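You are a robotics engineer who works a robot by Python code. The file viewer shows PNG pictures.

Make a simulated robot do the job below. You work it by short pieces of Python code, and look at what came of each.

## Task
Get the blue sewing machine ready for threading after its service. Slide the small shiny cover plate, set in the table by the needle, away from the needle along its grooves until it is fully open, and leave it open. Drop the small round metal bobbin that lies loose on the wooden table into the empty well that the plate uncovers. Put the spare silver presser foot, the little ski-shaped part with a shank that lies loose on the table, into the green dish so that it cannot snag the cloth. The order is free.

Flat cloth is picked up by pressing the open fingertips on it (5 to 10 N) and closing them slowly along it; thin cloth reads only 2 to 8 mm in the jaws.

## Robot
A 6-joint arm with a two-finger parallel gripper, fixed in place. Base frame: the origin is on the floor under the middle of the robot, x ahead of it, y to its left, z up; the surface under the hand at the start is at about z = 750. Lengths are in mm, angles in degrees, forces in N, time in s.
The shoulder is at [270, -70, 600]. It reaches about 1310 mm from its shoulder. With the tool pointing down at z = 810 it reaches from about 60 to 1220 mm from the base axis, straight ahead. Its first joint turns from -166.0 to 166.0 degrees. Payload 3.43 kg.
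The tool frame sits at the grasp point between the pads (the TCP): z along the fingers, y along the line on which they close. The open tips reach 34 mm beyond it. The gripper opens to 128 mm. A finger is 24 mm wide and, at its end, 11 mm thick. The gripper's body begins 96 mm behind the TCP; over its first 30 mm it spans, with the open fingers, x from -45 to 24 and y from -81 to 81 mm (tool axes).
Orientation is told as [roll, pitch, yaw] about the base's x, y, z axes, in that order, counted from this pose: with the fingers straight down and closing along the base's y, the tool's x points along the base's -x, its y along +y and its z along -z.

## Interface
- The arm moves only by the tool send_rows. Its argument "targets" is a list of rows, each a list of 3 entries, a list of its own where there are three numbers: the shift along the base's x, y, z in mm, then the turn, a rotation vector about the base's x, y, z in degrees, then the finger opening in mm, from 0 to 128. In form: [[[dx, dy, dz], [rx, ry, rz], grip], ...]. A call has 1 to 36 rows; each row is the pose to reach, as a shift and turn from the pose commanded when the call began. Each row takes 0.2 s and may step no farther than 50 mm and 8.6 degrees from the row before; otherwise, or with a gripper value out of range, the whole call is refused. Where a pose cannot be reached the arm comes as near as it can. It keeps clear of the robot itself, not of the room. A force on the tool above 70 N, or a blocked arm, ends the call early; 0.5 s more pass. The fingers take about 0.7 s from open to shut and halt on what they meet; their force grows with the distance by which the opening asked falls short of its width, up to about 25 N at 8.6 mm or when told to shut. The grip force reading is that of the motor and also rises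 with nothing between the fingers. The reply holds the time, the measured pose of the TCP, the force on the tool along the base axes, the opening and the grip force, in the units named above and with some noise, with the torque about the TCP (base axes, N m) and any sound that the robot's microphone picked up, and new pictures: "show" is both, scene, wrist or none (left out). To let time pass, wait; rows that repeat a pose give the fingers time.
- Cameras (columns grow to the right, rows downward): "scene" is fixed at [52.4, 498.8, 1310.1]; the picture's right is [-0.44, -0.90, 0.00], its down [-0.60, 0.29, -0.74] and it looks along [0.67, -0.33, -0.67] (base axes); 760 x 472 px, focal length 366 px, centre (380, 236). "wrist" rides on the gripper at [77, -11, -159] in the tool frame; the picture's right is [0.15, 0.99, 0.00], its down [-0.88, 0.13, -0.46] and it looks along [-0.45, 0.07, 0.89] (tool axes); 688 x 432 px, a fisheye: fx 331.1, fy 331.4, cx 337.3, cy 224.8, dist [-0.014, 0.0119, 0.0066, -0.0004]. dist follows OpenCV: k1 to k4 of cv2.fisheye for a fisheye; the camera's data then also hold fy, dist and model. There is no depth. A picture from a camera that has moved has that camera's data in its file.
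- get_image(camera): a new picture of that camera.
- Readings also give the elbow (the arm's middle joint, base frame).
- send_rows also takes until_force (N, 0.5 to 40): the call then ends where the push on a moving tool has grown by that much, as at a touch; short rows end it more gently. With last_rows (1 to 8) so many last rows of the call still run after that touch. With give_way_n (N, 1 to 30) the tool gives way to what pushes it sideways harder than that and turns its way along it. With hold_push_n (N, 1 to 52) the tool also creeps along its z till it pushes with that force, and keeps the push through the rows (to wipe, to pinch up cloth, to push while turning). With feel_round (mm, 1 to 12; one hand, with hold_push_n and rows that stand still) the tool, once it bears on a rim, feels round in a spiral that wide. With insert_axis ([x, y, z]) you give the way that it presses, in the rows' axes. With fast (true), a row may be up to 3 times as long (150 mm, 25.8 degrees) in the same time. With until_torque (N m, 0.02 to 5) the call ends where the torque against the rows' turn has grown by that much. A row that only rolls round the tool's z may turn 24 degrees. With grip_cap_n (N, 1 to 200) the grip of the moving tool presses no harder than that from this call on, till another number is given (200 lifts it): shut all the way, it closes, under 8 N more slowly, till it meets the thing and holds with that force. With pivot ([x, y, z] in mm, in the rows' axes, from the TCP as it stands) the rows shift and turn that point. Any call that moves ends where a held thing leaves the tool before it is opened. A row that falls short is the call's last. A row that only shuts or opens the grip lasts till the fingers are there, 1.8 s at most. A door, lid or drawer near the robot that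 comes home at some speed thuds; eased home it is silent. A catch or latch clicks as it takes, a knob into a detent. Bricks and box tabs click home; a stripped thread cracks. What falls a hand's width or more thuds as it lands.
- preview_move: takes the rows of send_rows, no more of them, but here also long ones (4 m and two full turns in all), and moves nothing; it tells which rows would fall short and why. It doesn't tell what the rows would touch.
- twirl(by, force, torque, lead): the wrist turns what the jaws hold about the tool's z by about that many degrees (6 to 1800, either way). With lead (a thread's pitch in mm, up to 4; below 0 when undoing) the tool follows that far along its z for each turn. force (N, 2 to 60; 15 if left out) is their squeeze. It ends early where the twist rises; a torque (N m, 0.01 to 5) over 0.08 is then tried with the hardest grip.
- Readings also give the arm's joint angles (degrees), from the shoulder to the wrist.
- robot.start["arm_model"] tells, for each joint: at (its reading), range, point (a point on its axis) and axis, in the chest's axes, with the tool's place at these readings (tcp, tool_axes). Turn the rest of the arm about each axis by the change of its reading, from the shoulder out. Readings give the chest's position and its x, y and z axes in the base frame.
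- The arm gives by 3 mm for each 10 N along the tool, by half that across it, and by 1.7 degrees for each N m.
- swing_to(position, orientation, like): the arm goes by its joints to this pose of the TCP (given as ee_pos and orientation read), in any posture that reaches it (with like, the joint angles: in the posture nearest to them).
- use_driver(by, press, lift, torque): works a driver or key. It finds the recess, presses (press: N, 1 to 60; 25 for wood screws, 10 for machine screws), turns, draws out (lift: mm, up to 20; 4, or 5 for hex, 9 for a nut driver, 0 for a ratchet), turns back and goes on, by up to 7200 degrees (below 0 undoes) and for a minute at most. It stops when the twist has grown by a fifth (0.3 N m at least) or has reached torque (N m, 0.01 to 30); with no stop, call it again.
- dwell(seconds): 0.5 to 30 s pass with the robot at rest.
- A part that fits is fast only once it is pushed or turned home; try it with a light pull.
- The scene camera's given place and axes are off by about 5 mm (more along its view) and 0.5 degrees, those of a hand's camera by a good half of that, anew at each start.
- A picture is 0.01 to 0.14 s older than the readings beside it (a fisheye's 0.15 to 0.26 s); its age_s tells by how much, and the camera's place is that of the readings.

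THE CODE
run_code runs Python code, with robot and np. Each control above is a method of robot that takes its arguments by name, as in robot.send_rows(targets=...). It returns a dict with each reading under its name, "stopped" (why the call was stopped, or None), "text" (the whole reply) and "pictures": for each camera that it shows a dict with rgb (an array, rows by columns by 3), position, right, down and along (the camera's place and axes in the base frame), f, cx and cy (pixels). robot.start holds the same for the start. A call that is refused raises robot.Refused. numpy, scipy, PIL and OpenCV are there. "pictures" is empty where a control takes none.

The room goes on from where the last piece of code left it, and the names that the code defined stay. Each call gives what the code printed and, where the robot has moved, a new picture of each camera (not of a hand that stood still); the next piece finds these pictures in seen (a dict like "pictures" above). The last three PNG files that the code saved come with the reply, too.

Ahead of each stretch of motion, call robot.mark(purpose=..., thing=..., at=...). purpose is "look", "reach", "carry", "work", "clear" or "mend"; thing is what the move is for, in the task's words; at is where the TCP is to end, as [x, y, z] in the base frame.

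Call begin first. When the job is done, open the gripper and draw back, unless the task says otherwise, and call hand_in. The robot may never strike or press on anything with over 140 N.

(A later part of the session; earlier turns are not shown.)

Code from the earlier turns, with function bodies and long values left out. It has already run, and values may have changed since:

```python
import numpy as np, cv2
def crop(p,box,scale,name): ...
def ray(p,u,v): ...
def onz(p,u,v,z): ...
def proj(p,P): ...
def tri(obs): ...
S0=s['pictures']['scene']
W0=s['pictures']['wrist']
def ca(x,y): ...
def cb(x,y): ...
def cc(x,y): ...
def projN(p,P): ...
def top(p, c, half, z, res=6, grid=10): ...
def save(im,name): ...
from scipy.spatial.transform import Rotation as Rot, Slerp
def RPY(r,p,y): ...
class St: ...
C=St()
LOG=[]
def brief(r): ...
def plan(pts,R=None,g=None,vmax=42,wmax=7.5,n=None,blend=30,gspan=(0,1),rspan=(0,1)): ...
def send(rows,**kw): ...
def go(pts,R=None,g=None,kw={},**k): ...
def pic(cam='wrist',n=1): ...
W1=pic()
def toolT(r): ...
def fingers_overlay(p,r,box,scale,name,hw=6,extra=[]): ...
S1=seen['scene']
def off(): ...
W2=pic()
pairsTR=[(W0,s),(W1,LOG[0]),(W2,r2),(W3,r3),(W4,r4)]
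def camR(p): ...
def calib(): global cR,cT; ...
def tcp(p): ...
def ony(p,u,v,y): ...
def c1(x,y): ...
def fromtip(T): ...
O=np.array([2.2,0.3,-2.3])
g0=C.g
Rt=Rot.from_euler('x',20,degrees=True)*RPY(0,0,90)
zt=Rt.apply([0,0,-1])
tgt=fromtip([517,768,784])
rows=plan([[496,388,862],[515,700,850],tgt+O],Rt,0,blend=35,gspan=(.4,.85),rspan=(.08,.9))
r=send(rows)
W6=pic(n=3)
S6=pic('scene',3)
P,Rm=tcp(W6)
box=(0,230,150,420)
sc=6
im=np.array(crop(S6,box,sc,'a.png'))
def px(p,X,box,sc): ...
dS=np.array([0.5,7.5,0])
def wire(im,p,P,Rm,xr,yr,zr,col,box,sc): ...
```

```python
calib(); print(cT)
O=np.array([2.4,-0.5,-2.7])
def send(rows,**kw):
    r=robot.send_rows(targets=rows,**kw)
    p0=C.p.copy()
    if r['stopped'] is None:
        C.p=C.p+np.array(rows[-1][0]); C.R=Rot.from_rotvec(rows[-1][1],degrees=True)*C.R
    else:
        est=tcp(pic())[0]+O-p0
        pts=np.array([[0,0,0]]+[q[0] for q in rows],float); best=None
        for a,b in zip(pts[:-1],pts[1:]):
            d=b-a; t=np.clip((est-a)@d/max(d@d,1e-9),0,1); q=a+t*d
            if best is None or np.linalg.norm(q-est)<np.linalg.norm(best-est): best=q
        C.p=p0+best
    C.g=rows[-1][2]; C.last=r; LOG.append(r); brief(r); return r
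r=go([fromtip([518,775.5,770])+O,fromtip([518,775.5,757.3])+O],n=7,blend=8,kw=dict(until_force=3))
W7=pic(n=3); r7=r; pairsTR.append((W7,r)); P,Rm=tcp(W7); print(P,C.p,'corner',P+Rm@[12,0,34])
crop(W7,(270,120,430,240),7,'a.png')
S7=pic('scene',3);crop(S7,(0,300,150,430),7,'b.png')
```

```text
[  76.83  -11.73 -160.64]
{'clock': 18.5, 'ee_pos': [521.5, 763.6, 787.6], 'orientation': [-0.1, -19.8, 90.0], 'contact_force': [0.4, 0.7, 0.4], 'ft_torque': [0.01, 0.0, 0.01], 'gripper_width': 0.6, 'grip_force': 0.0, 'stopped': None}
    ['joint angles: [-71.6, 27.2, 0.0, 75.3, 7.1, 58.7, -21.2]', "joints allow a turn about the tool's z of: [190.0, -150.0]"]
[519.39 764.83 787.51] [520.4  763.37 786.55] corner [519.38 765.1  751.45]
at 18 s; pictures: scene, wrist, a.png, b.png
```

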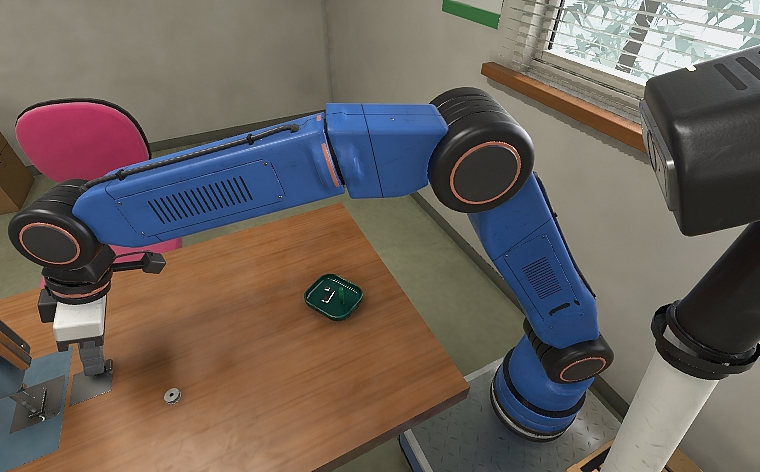

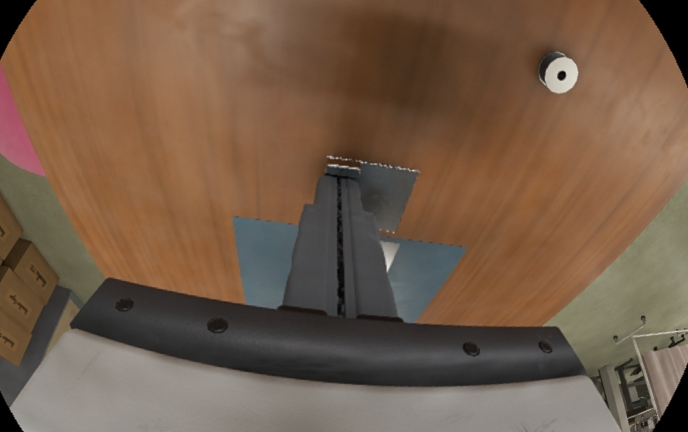

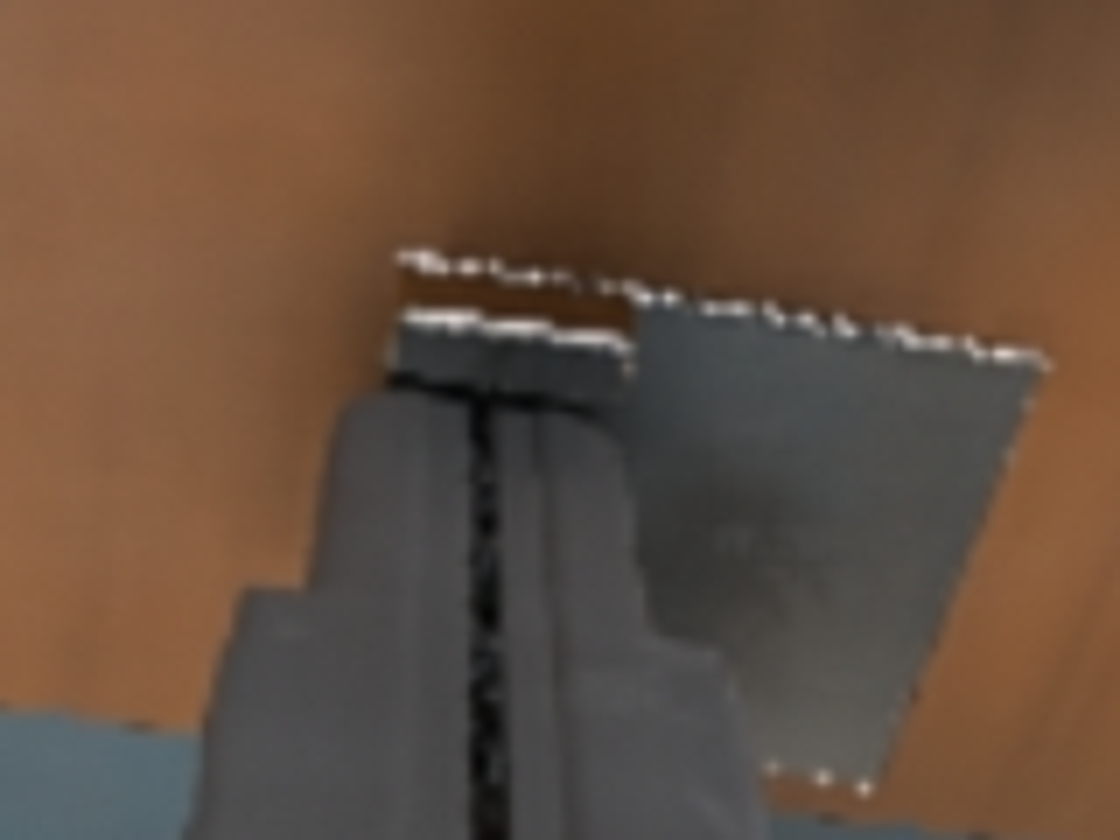

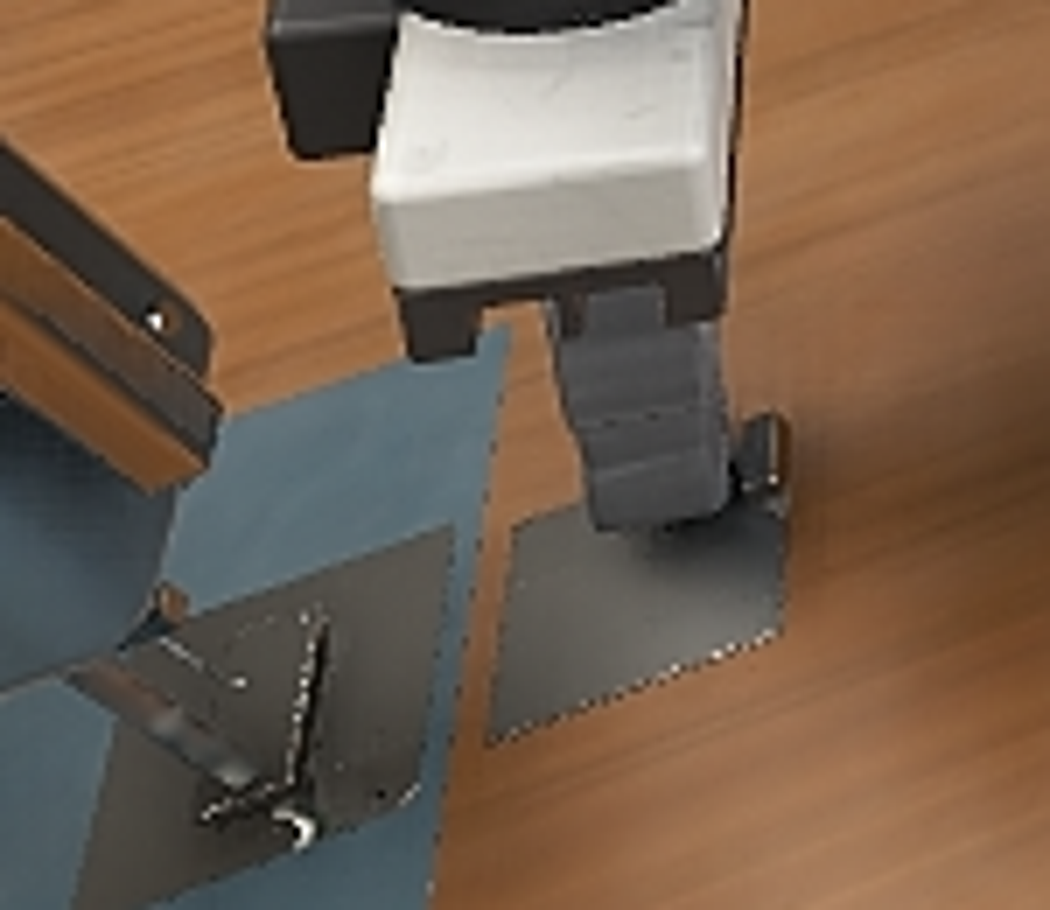

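```python
robot.mark(purpose='work',thing='cover plate',at=[519,708,788])
d=np.cumsum([2,2,3]+[4]*6+[3]+[2]*20)
r=send([[[0,-float(x),0],[0,0,0],0] for x in d],until_force=8)
W8=pic(n=3); r8=r; pairsTR.append((W8,r)); P,Rm=tcp(W8); print(P,C.p,'corner',P+Rm@[12,0,34])
save(top(W8,(500,755),70,750,7),'a.png')
S8=pic('scene',3);crop(S8,(30,310,200,430),7,'b.png')
save(top(S8,(500.5,762.5),70,750,7),'c.png')
```

```text
{'clock': 24.4, 'ee_pos': [519.0, 701.5, 788.5], 'orientation': [-0.1, -20.4, 90.1], 'contact_force': [0.3, 2.3, 1.3], 'ft_torque': [0.03, -0.03, -0.04], 'gripper_width': 1.0, 'grip_force': 0.1, 'stopped': "stopped in row 27: the force on the tool changed by as much as was asked; the commanded pose now lies on the row's line, as far along as the tool got"}
    ['joint angles: [-70.1, 20.8, 0.0, 85.4, 8.2, 54.8, -23.6]', "joints allow a turn about the tool's z of: [190.0, -140.0]", "stopped in row 27: the force on the tool changed by as much as was asked; the commanded pose now lies on the row's line, as far along as the tool got"]
[518.82 701.82 787.96] [520.4  701.32 786.55] corner [518.82 702.38 751.9 ]
at 24 s; pictures: scene, wrist, a.png, b.png, c.png
```

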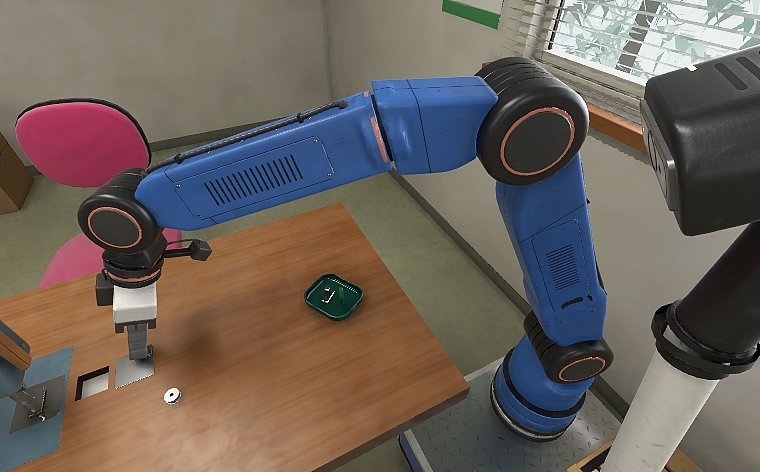

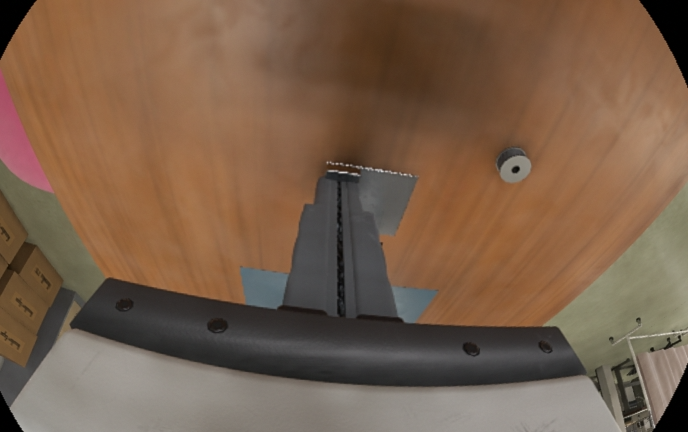

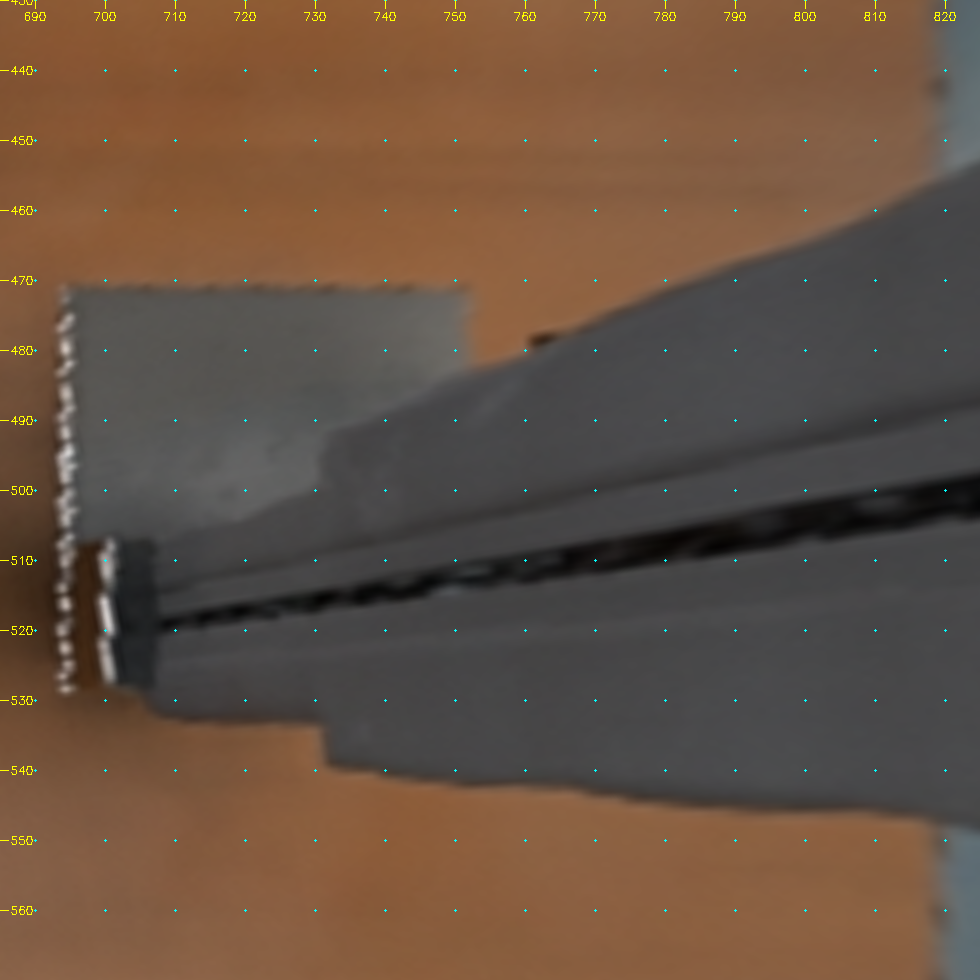

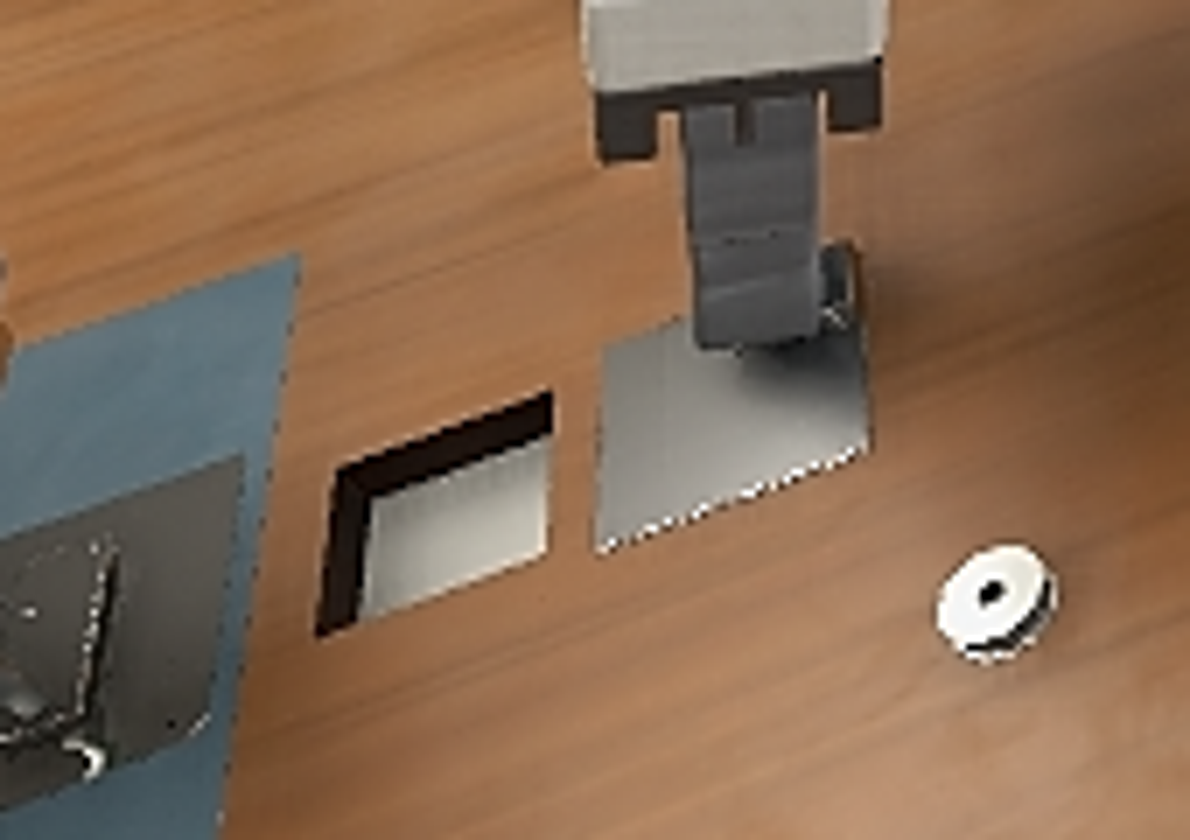

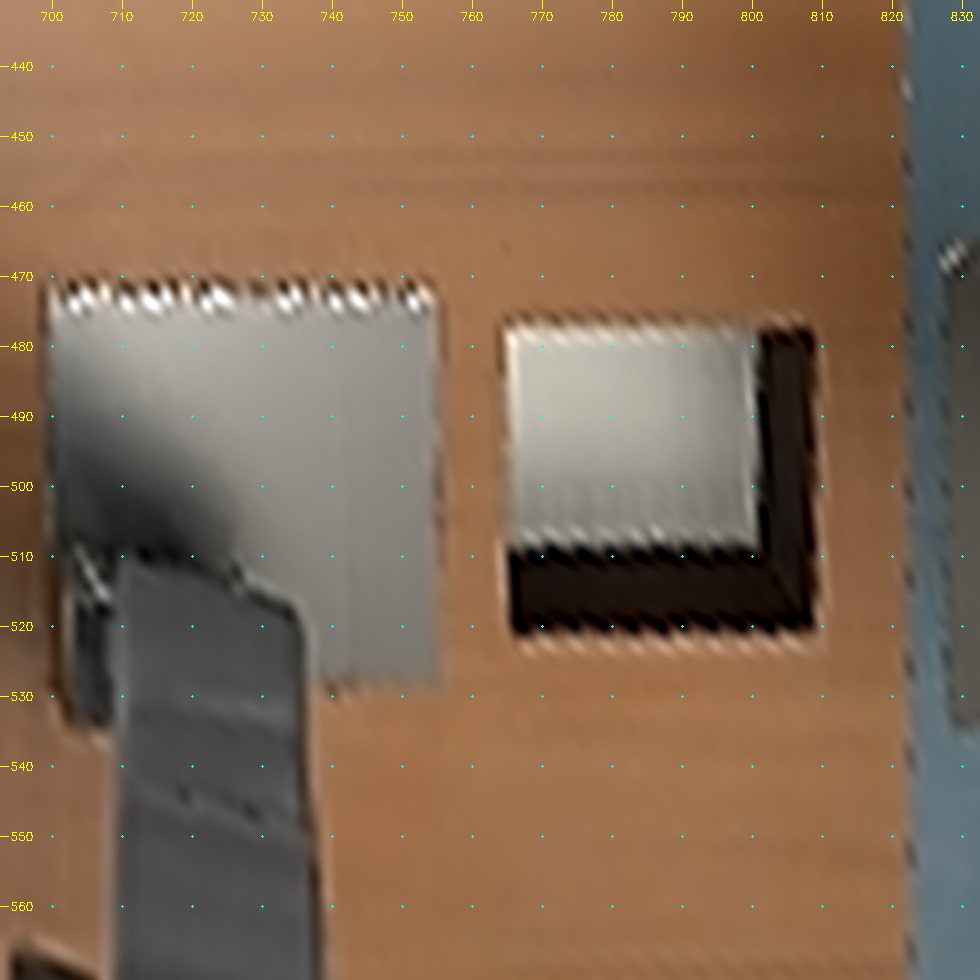

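```python
def darkspot(p,u,v,rad=3):
    g=p['rgb'].astype(float).mean(2)
    for _ in range(4):
        ui,vi=int(round(u)),int(round(v)); w=g[vi-rad:vi+rad+1,ui-rad:ui+rad+1]; w=np.clip((np.percentile(w,80)+w.min())/2+10-w,0,None)
        yy,xx=np.mgrid[vi-rad:vi+rad+1,ui-rad:ui+rad+1]; u,v=(w*xx).sum()/w.sum(),(w*yy).sum()/w.sum()
    return u,v
ob=[(W0,*darkspot(W0,469.3,165.7,2)),(W1,*darkspot(W1,659,223,2)),(W2,*darkspot(W2,674,262,2)),(W6,*darkspot(W6,532,66,5)),(W7,*darkspot(W7,561,75,6)),(W8,*darkspot(W8,515,170,6))]
print([o[1:] for o in ob]); print(tri(ob),tri(ob[3:]))
save(np.hstack([top(W,(417,665),25,761,9) for W in (W6,W7,W8)]),'a.png')
save(np.hstack([top(W,(417,665),25,751,9) for W in (W6,W7,W8)]),'b.png')
crop(W8,(485,135,545,195),12,'c.png')
```

```text
[(np.float64(469.53452740612863), np.float64(165.94497194648253)), (np.float64(658.8880464998737), np.float64(223.7093757897397)), (np.float64(675.0280419409901), np.float64(262.6669105096318)), (np.float64(531.828568793803), np.float64(65.5933696053117)), (np.float64(561.2877111852649), np.float64(75.073346645997)), (np.float64(515.3714989328518), np.float64(169.1360696109013))]
(array([417.76, 665.09, 762.46]), [1.3, 1.1, 0.6, 1.0, 1.1, 0.5]) (array([419.51, 664.22, 764.34]), [0.7, 0.9, 0.4])
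at 24 s; pictures: a.png, b.png, c.png
```

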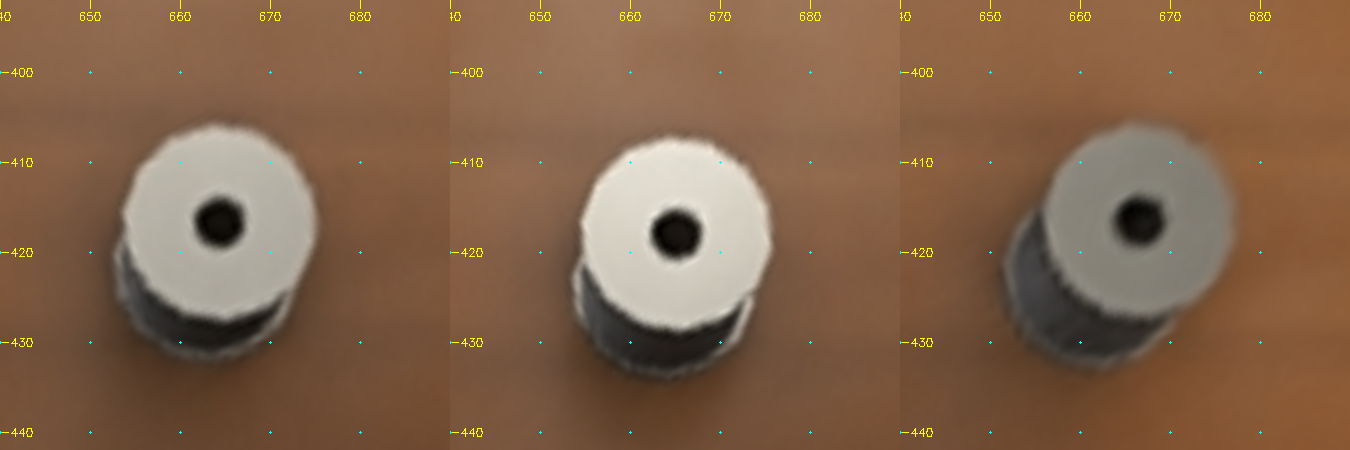

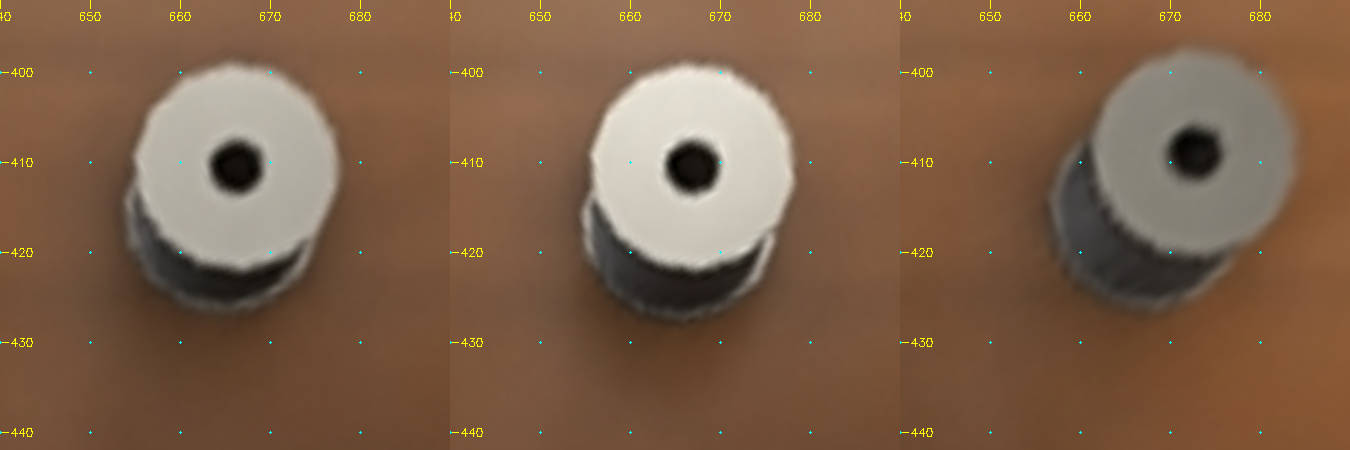

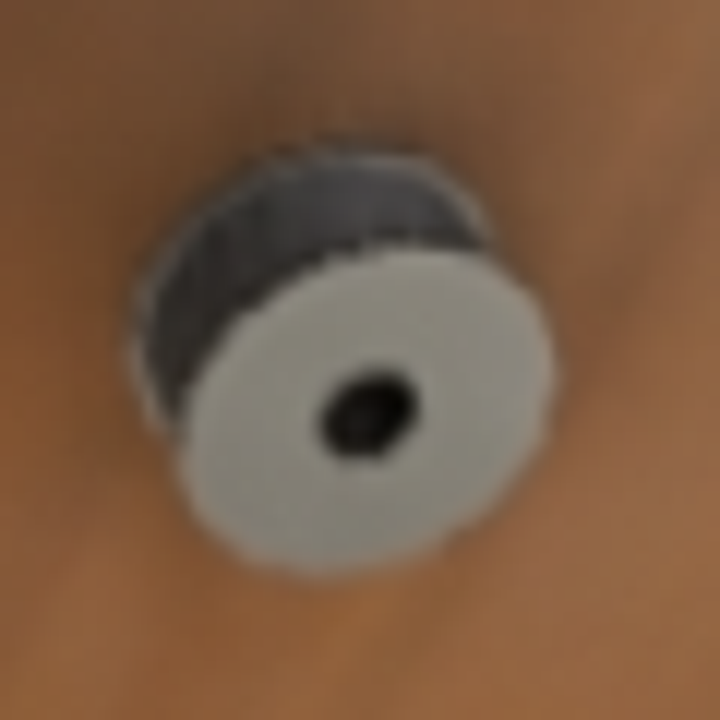

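```python
O=np.array([1.7,-0.6,-1.5])
robot.mark(purpose='reach',thing='bobbin',at=fromtip([418.5,670.3,755.6]).round().tolist())
hov=fromtip([418.5,670.3,772])+O
rows=plan([C.p+[0,5,30],hov+[4,0,16],hov],g=38,blend=18,n=9,gspan=(.3,.8))
for q in rows: print(np.array(q[0])+C.p,round(q[2]))
r=send(rows)
W9=pic(n=3); r9=r; pairsTR.append((W9,r)); P,Rm=tcp(W9); print(P,C.p,'corner',P+Rm@[12,0,34])
u,v=darkspot(W9,*proj(W9,[418,665,762.5]),6); print(u,v,onz(W9,u,v,762.5),onz(W9,u,v,759),tri(ob+[(W9,u,v)]))
fingers_overlay(W9,r,(270,120,430,240),7,'a.png')
save(top(W9,(480,740),90,753,5),'b.png')
S9=pic('scene',3);crop(S9,(60,310,230,430),7,'c.png')
```

```text
[520.4  702.14 791.44] 0
[520.2  704.22 804.54] 0
[508.16 700.14 816.51] 3
[487.79 689.97 817.19] 11
[466.36 679.22 817.62] 19
[445.98 669.   818.02] 28
[428.83 660.59 816.78] 36
[421.4  658.07 807.26] 38
[420.2  658.07 802.45] 38
{'clock': 26.7, 'ee_pos': [419.1, 655.1, 802.9], 'orientation': [0.0, -20.0, 90.0], 'contact_force': [-0.4, -0.2, -0.2], 'ft_torque': [-0.02, 0.02, 0.05], 'gripper_width': 36.7, 'grip_force': 0.1, 'stopped': None}
    ['joint angles: [-77.0, 13.5, 0.0, 94.1, 5.4, 52.9, -15.5]', "joints allow a turn about the tool's z of: [180.0, -150.0]"]
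[419.11 655.49 803.47] [420.2  658.07 802.45] corner [419.15 655.83 767.42]
339.0091102784512 180.0344574241422 [419.38 662.92 762.5 ] [419.15 665.76 759.  ] (array([418.11, 664.75, 762.51]), [1.7, 1.3, 0.5, 0.8, 0.9, 0.8, 1.9])
at 27 s; pictures: scene, wrist, a.png, b.png, c.png
```

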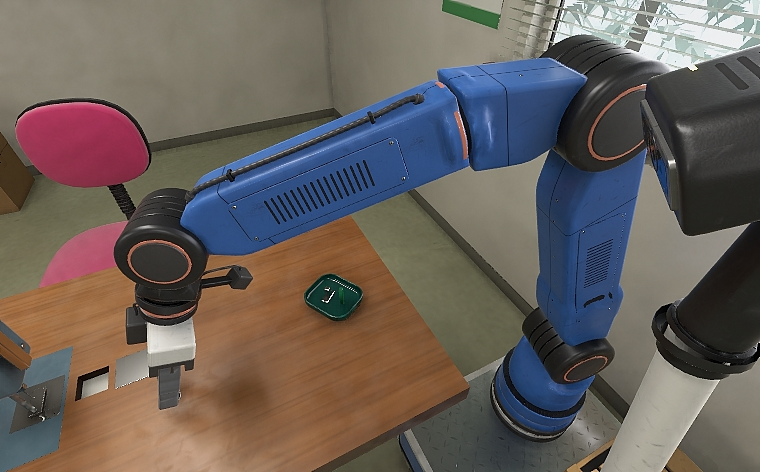

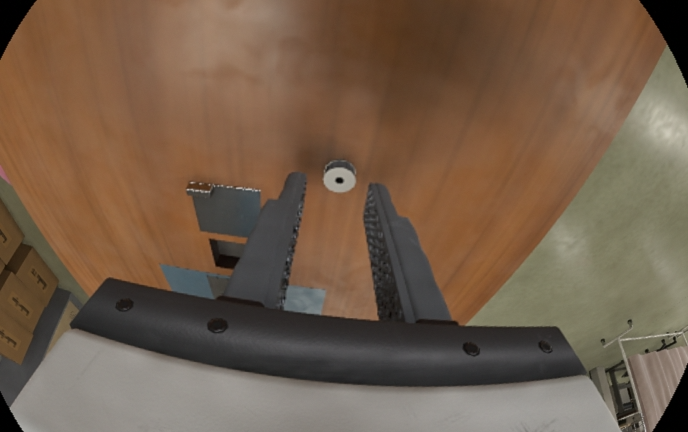

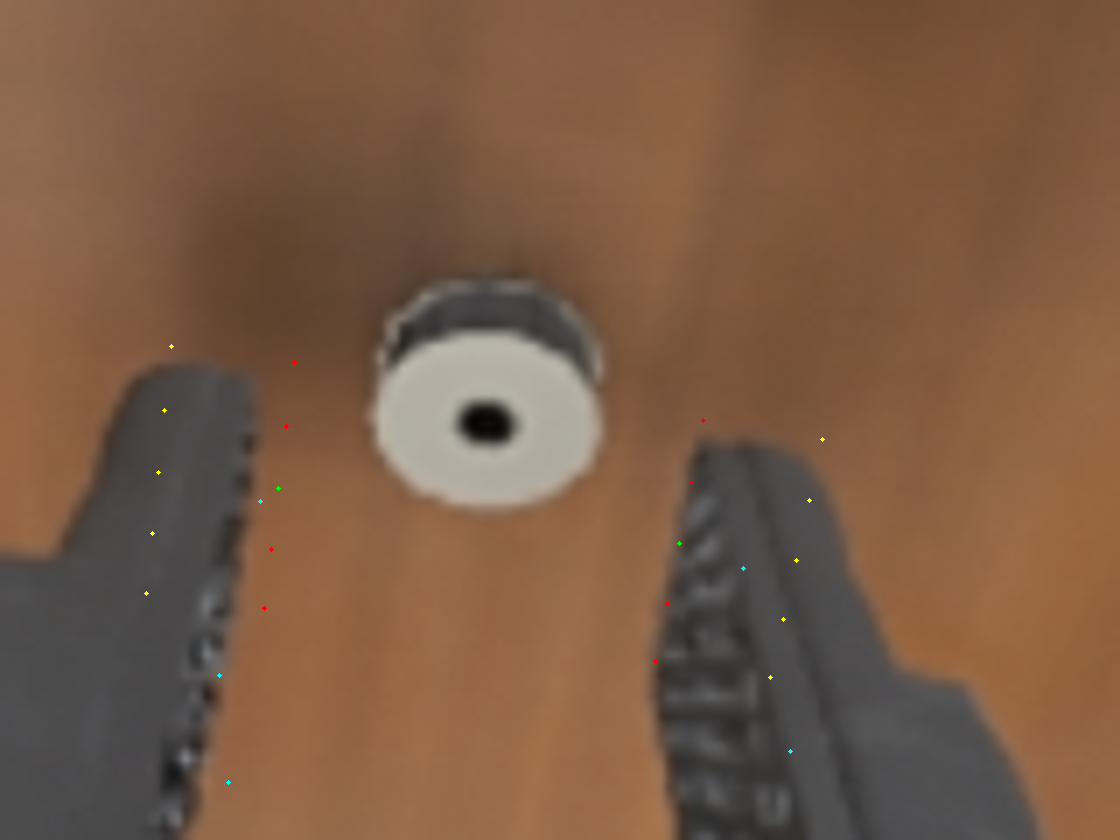

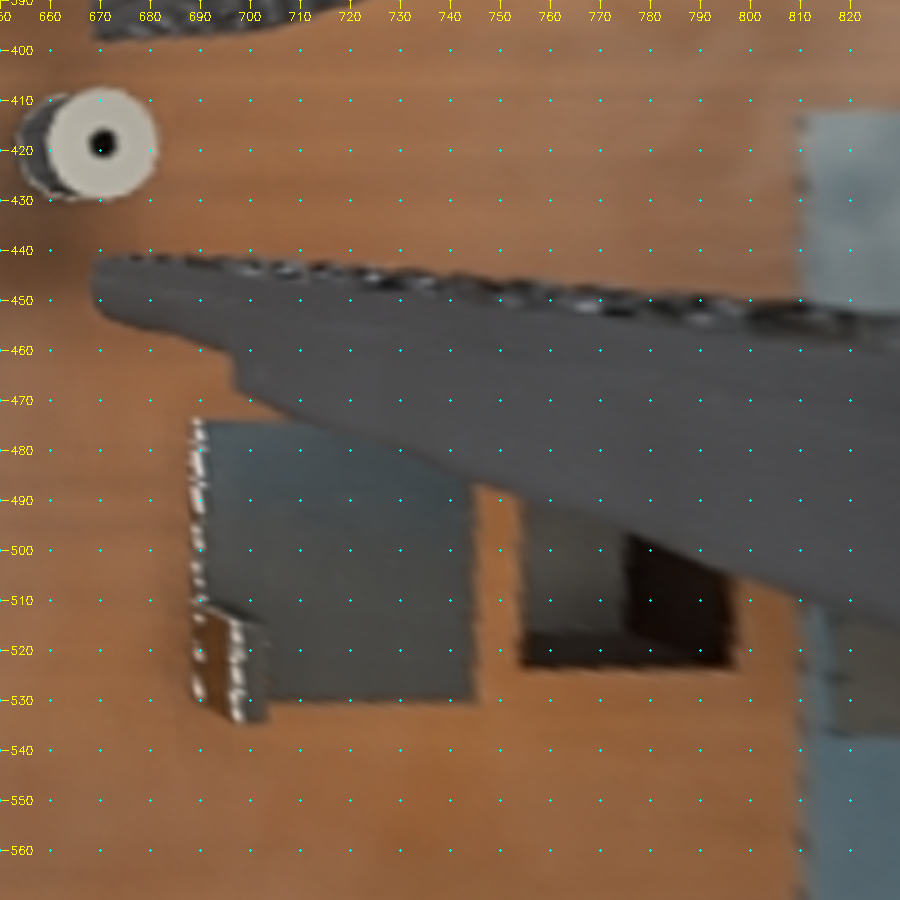

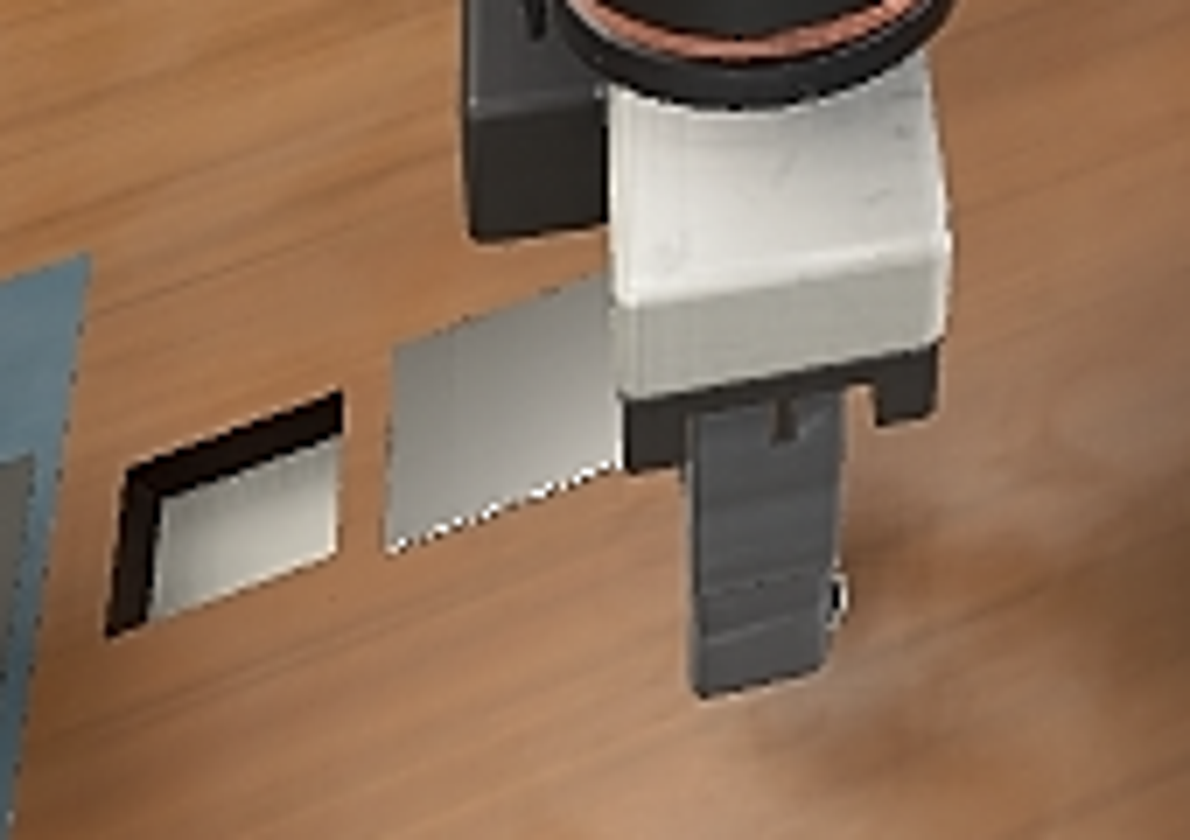

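```python
O=C.p-tcp(W9)[0]
r=go([C.p+[-1.3,1.5,-16.3]],n=6,kw=dict(until_force=3))
W10=pic(n=3); r10=r; pairsTR.append((W10,r)); P,Rm=tcp(W10); print(P,C.p,'corner',P+Rm@[12,0,34])
u,v=darkspot(W10,*proj(W10,[419,664,761.5]),6); print(u,v,onz(W10,u,v,762.5),onz(W10,u,v,759))
fingers_overlay(W10,r,(270,120,430,240),7,'a.png')
S10=pic('scene',3);crop(S10,(130,350,220,430),10,'c.png')
```

```text
{'clock': 28.2, 'ee_pos': [417.2, 659.3, 788.2], 'orientation': [-0.1, -20.0, 90.0], 'contact_force': [0.9, 0.2, 0.7], 'ft_torque': [0.0, -0.03, 0.01], 'gripper_width': 36.7, 'grip_force': 0.2, 'stopped': None}
    ['joint angles: [-77.2, 14.1, 0.0, 95.0, 5.4, 51.3, -15.5]', "joints allow a turn about the tool's z of: [180.0, -150.0]"]
[418.02 659.91 788.19] [418.9  659.57 786.15] corner [418.06 660.25 752.14]
334.5437892095358 192.8387703889586 [420.58 665.31 762.5 ] [420.37 668.39 759.  ]
at 28 s; pictures: scene, wrist, a.png, c.png
```

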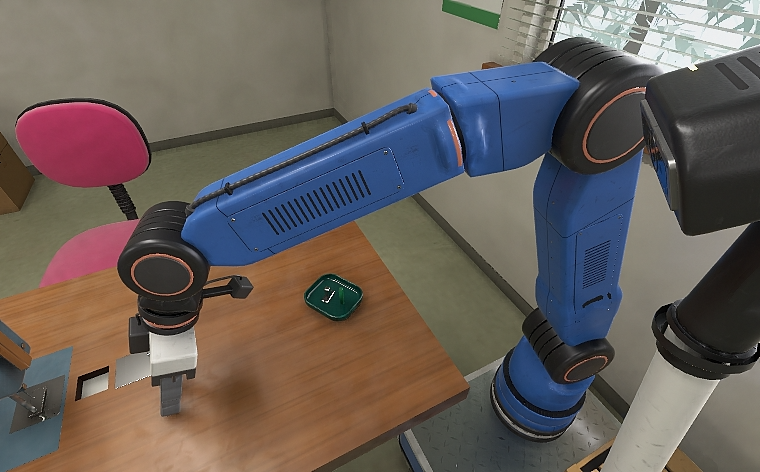

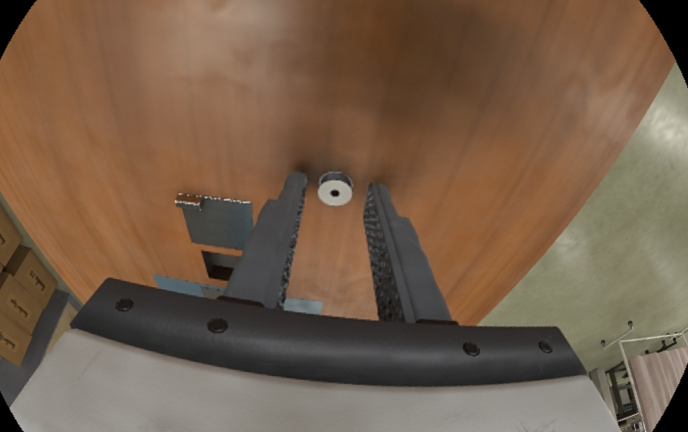

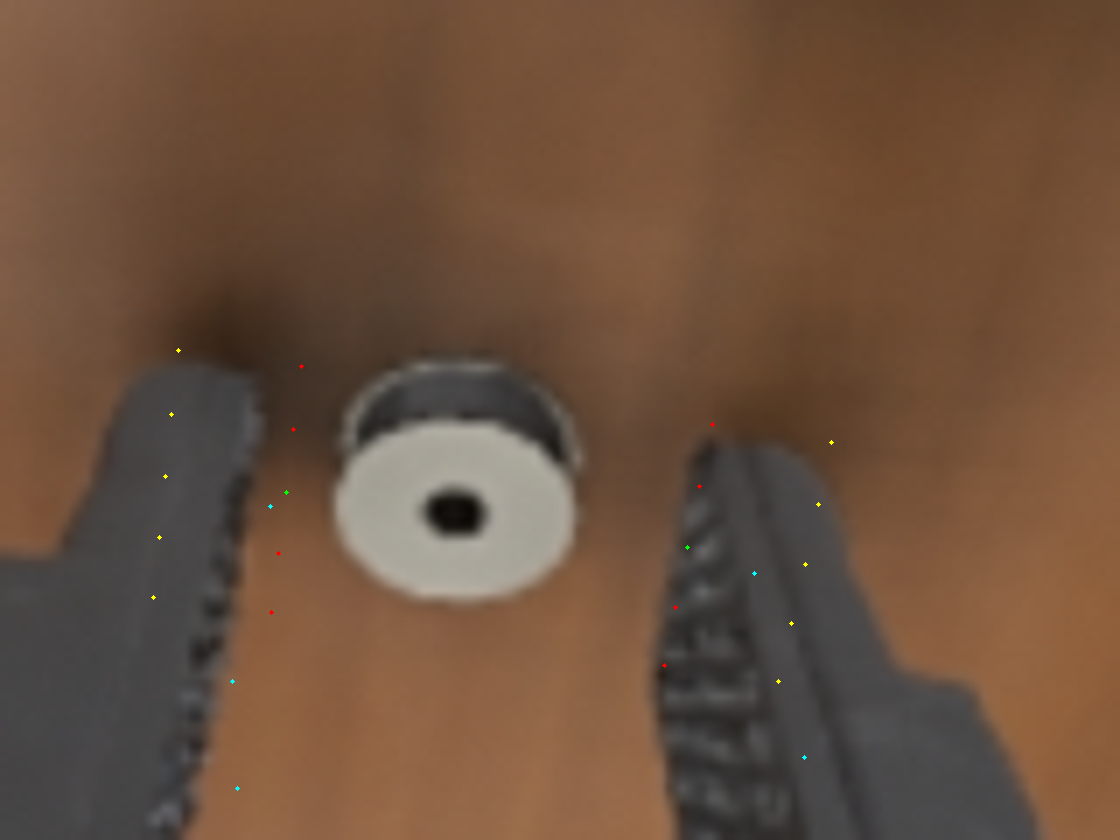

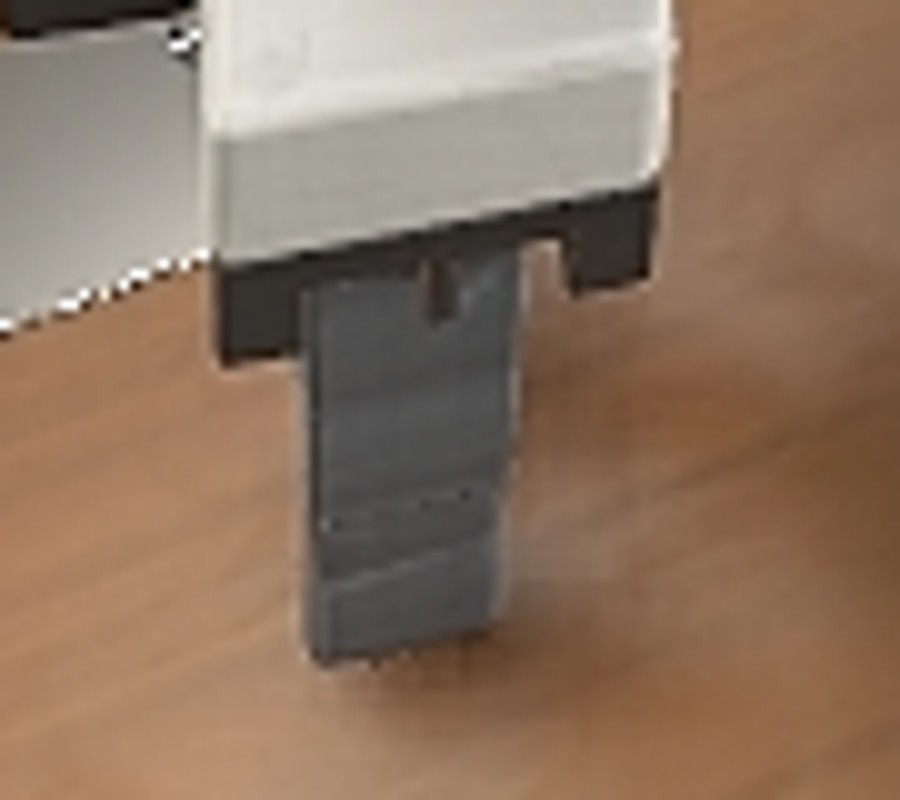

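```python
r=send([[[0.4,0,-0.8],[0,0,0],30],[[0.4,0,-0.8],[0,0,0],0]],grip_cap_n=10)
W11=pic(n=3); r11=r; pairsTR.append((W11,r)); P,Rm=tcp(W11); print(P,C.p,'corner',P+Rm@[12,0,34])
u,v=darkspot(W11,*proj(W11,[419,665,761.5]),6); print(u,v,onz(W11,u,v,762.5),onz(W11,u,v,759))
crop(W11,(270,120,430,240),7,'a.png')
save(top(W11,(480,740),90,752,5),'b.png')
```

```text
{'clock': 30.1, 'ee_pos': [417.2, 660.2, 788.7], 'orientation': [0.1, -20.2, 90.0], 'contact_force': [1.3, 0.3, 2.1], 'ft_torque': [-0.01, -0.04, 0.04], 'gripper_width': 19.2, 'grip_force': 9.1, 'stopped': None}
    ['joint angles: [-77.1, 14.1, 0.0, 95.2, 5.6, 51.1, -15.6]', "joints allow a turn about the tool's z of: [180.0, -150.0]"]
[417.32 660.17 788.25] [419.3  659.57 785.35] corner [417.32 660.7  752.2 ]
335.5118598786547 194.50836433547227 [419.08 667.02 762.5 ] [418.85 670.17 759.  ]
at 30 s; pictures: scene, wrist, a.png, b.png
```

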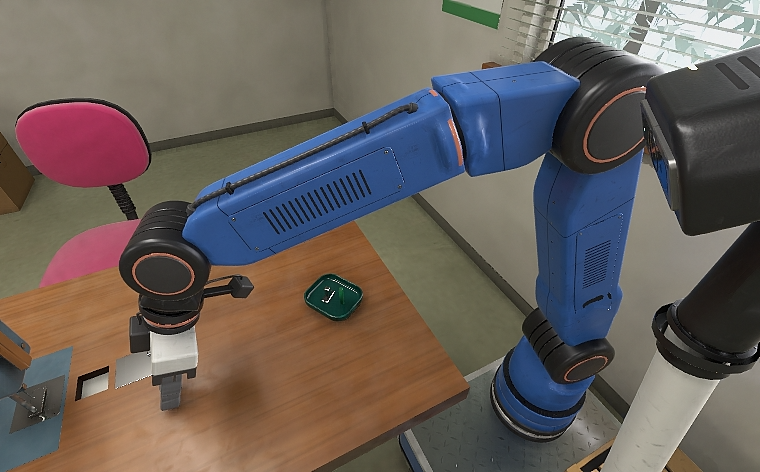

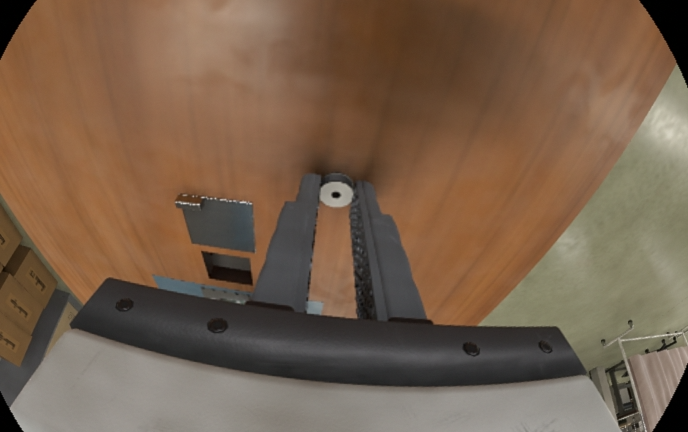

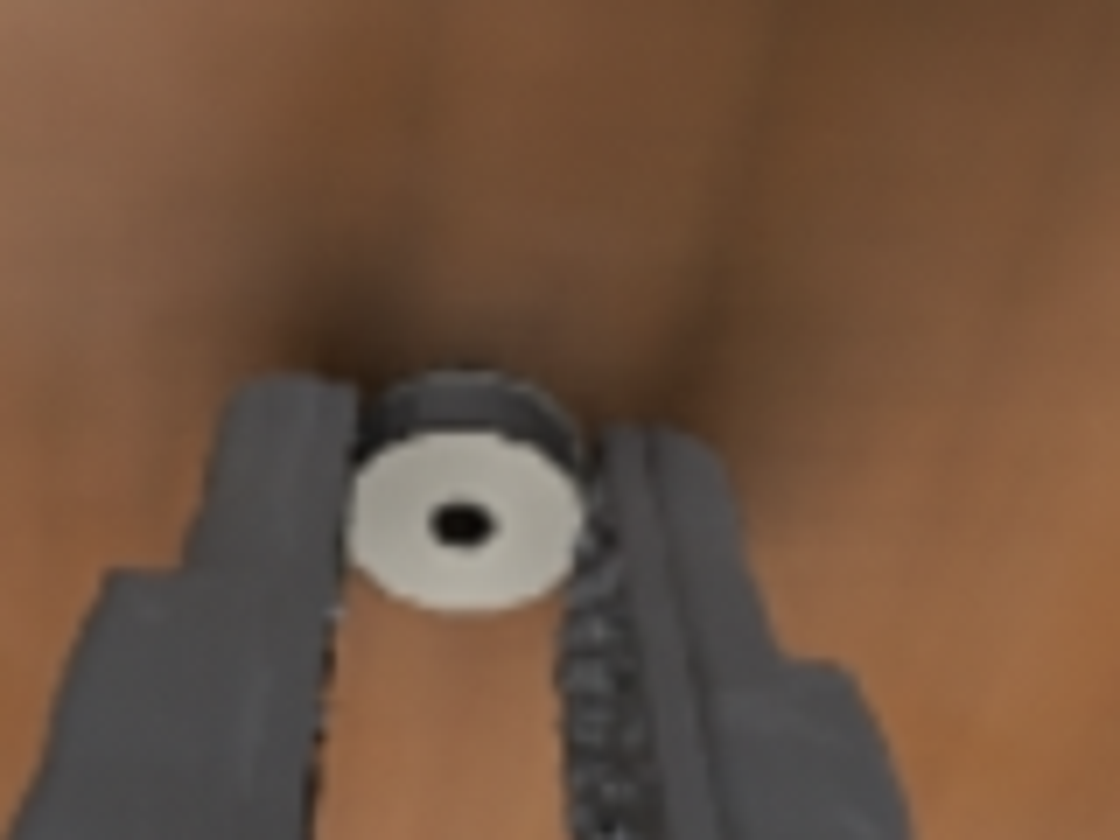

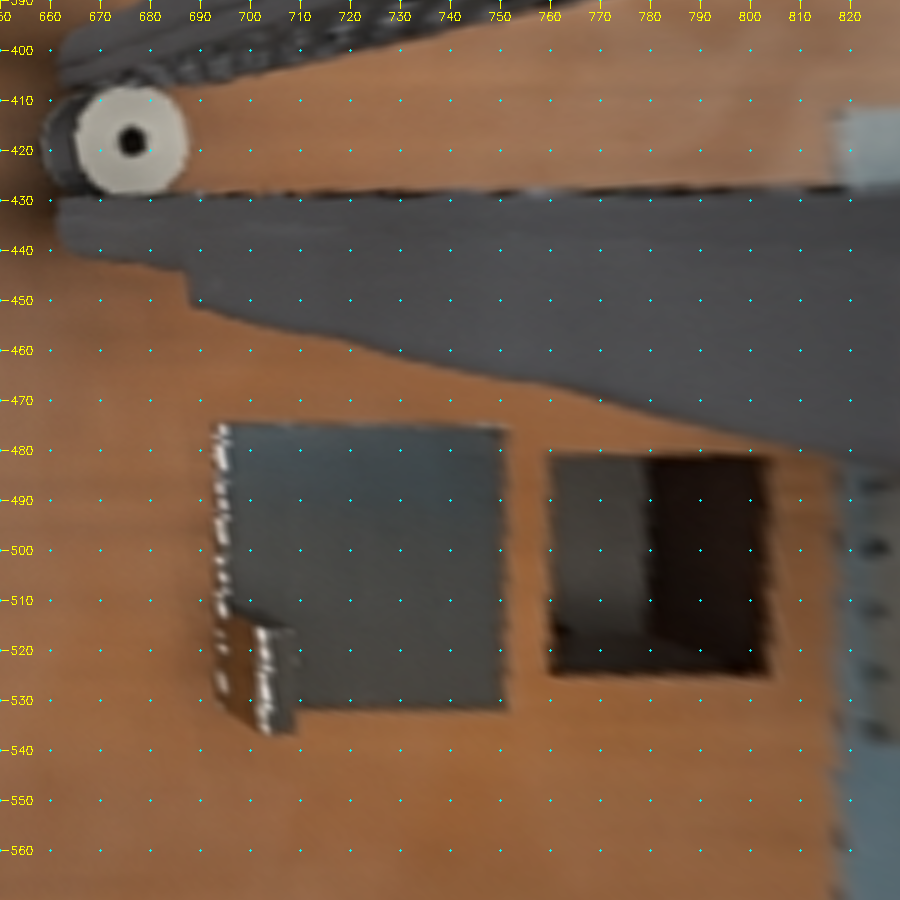

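```python
pg=C.p.copy(); Pg=tcp(W11)[0]
robot.mark(purpose='carry',thing='bobbin',at=(Pg+[83,113,1]).round().tolist())
rows=plan([pg+[0,1,26],pg+[83,110,26],pg+[83,112.5,5]],blend=18,n=11)
r=send(rows)
W12=pic(n=3); r12=r; pairsTR.append((W12,r)); P,Rm=tcp(W12); print(P,C.p,'corner',P+Rm@[12,0,34])
crop(W12,(270,120,430,240),7,'a.png')
save(top(W12,(500,770),50,752,9),'b.png')
S12=pic('scene',3);crop(S12,(0,280,170,430),7,'c.png')
```

```text
{'clock': 32.6, 'ee_pos': [501.2, 771.9, 791.7], 'orientation': [0.1, -20.1, 90.0], 'contact_force': [0.2, -0.5, -0.2], 'ft_torque': [0.0, 0.01, 0.01], 'gripper_width': 19.2, 'grip_force': 9.1, 'stopped': None}
    ['joint angles: [-73.0, 27.2, 0.0, 74.9, 6.7, 58.7, -19.5]', "joints allow a turn about the tool's z of: [190.0, -150.0]"]
[499.82 772.32 791.35] [502.3  772.07 790.35] corner [499.73 772.76 755.3 ]
at 33 s; pictures: scene, wrist, a.png, b.png, c.png
```

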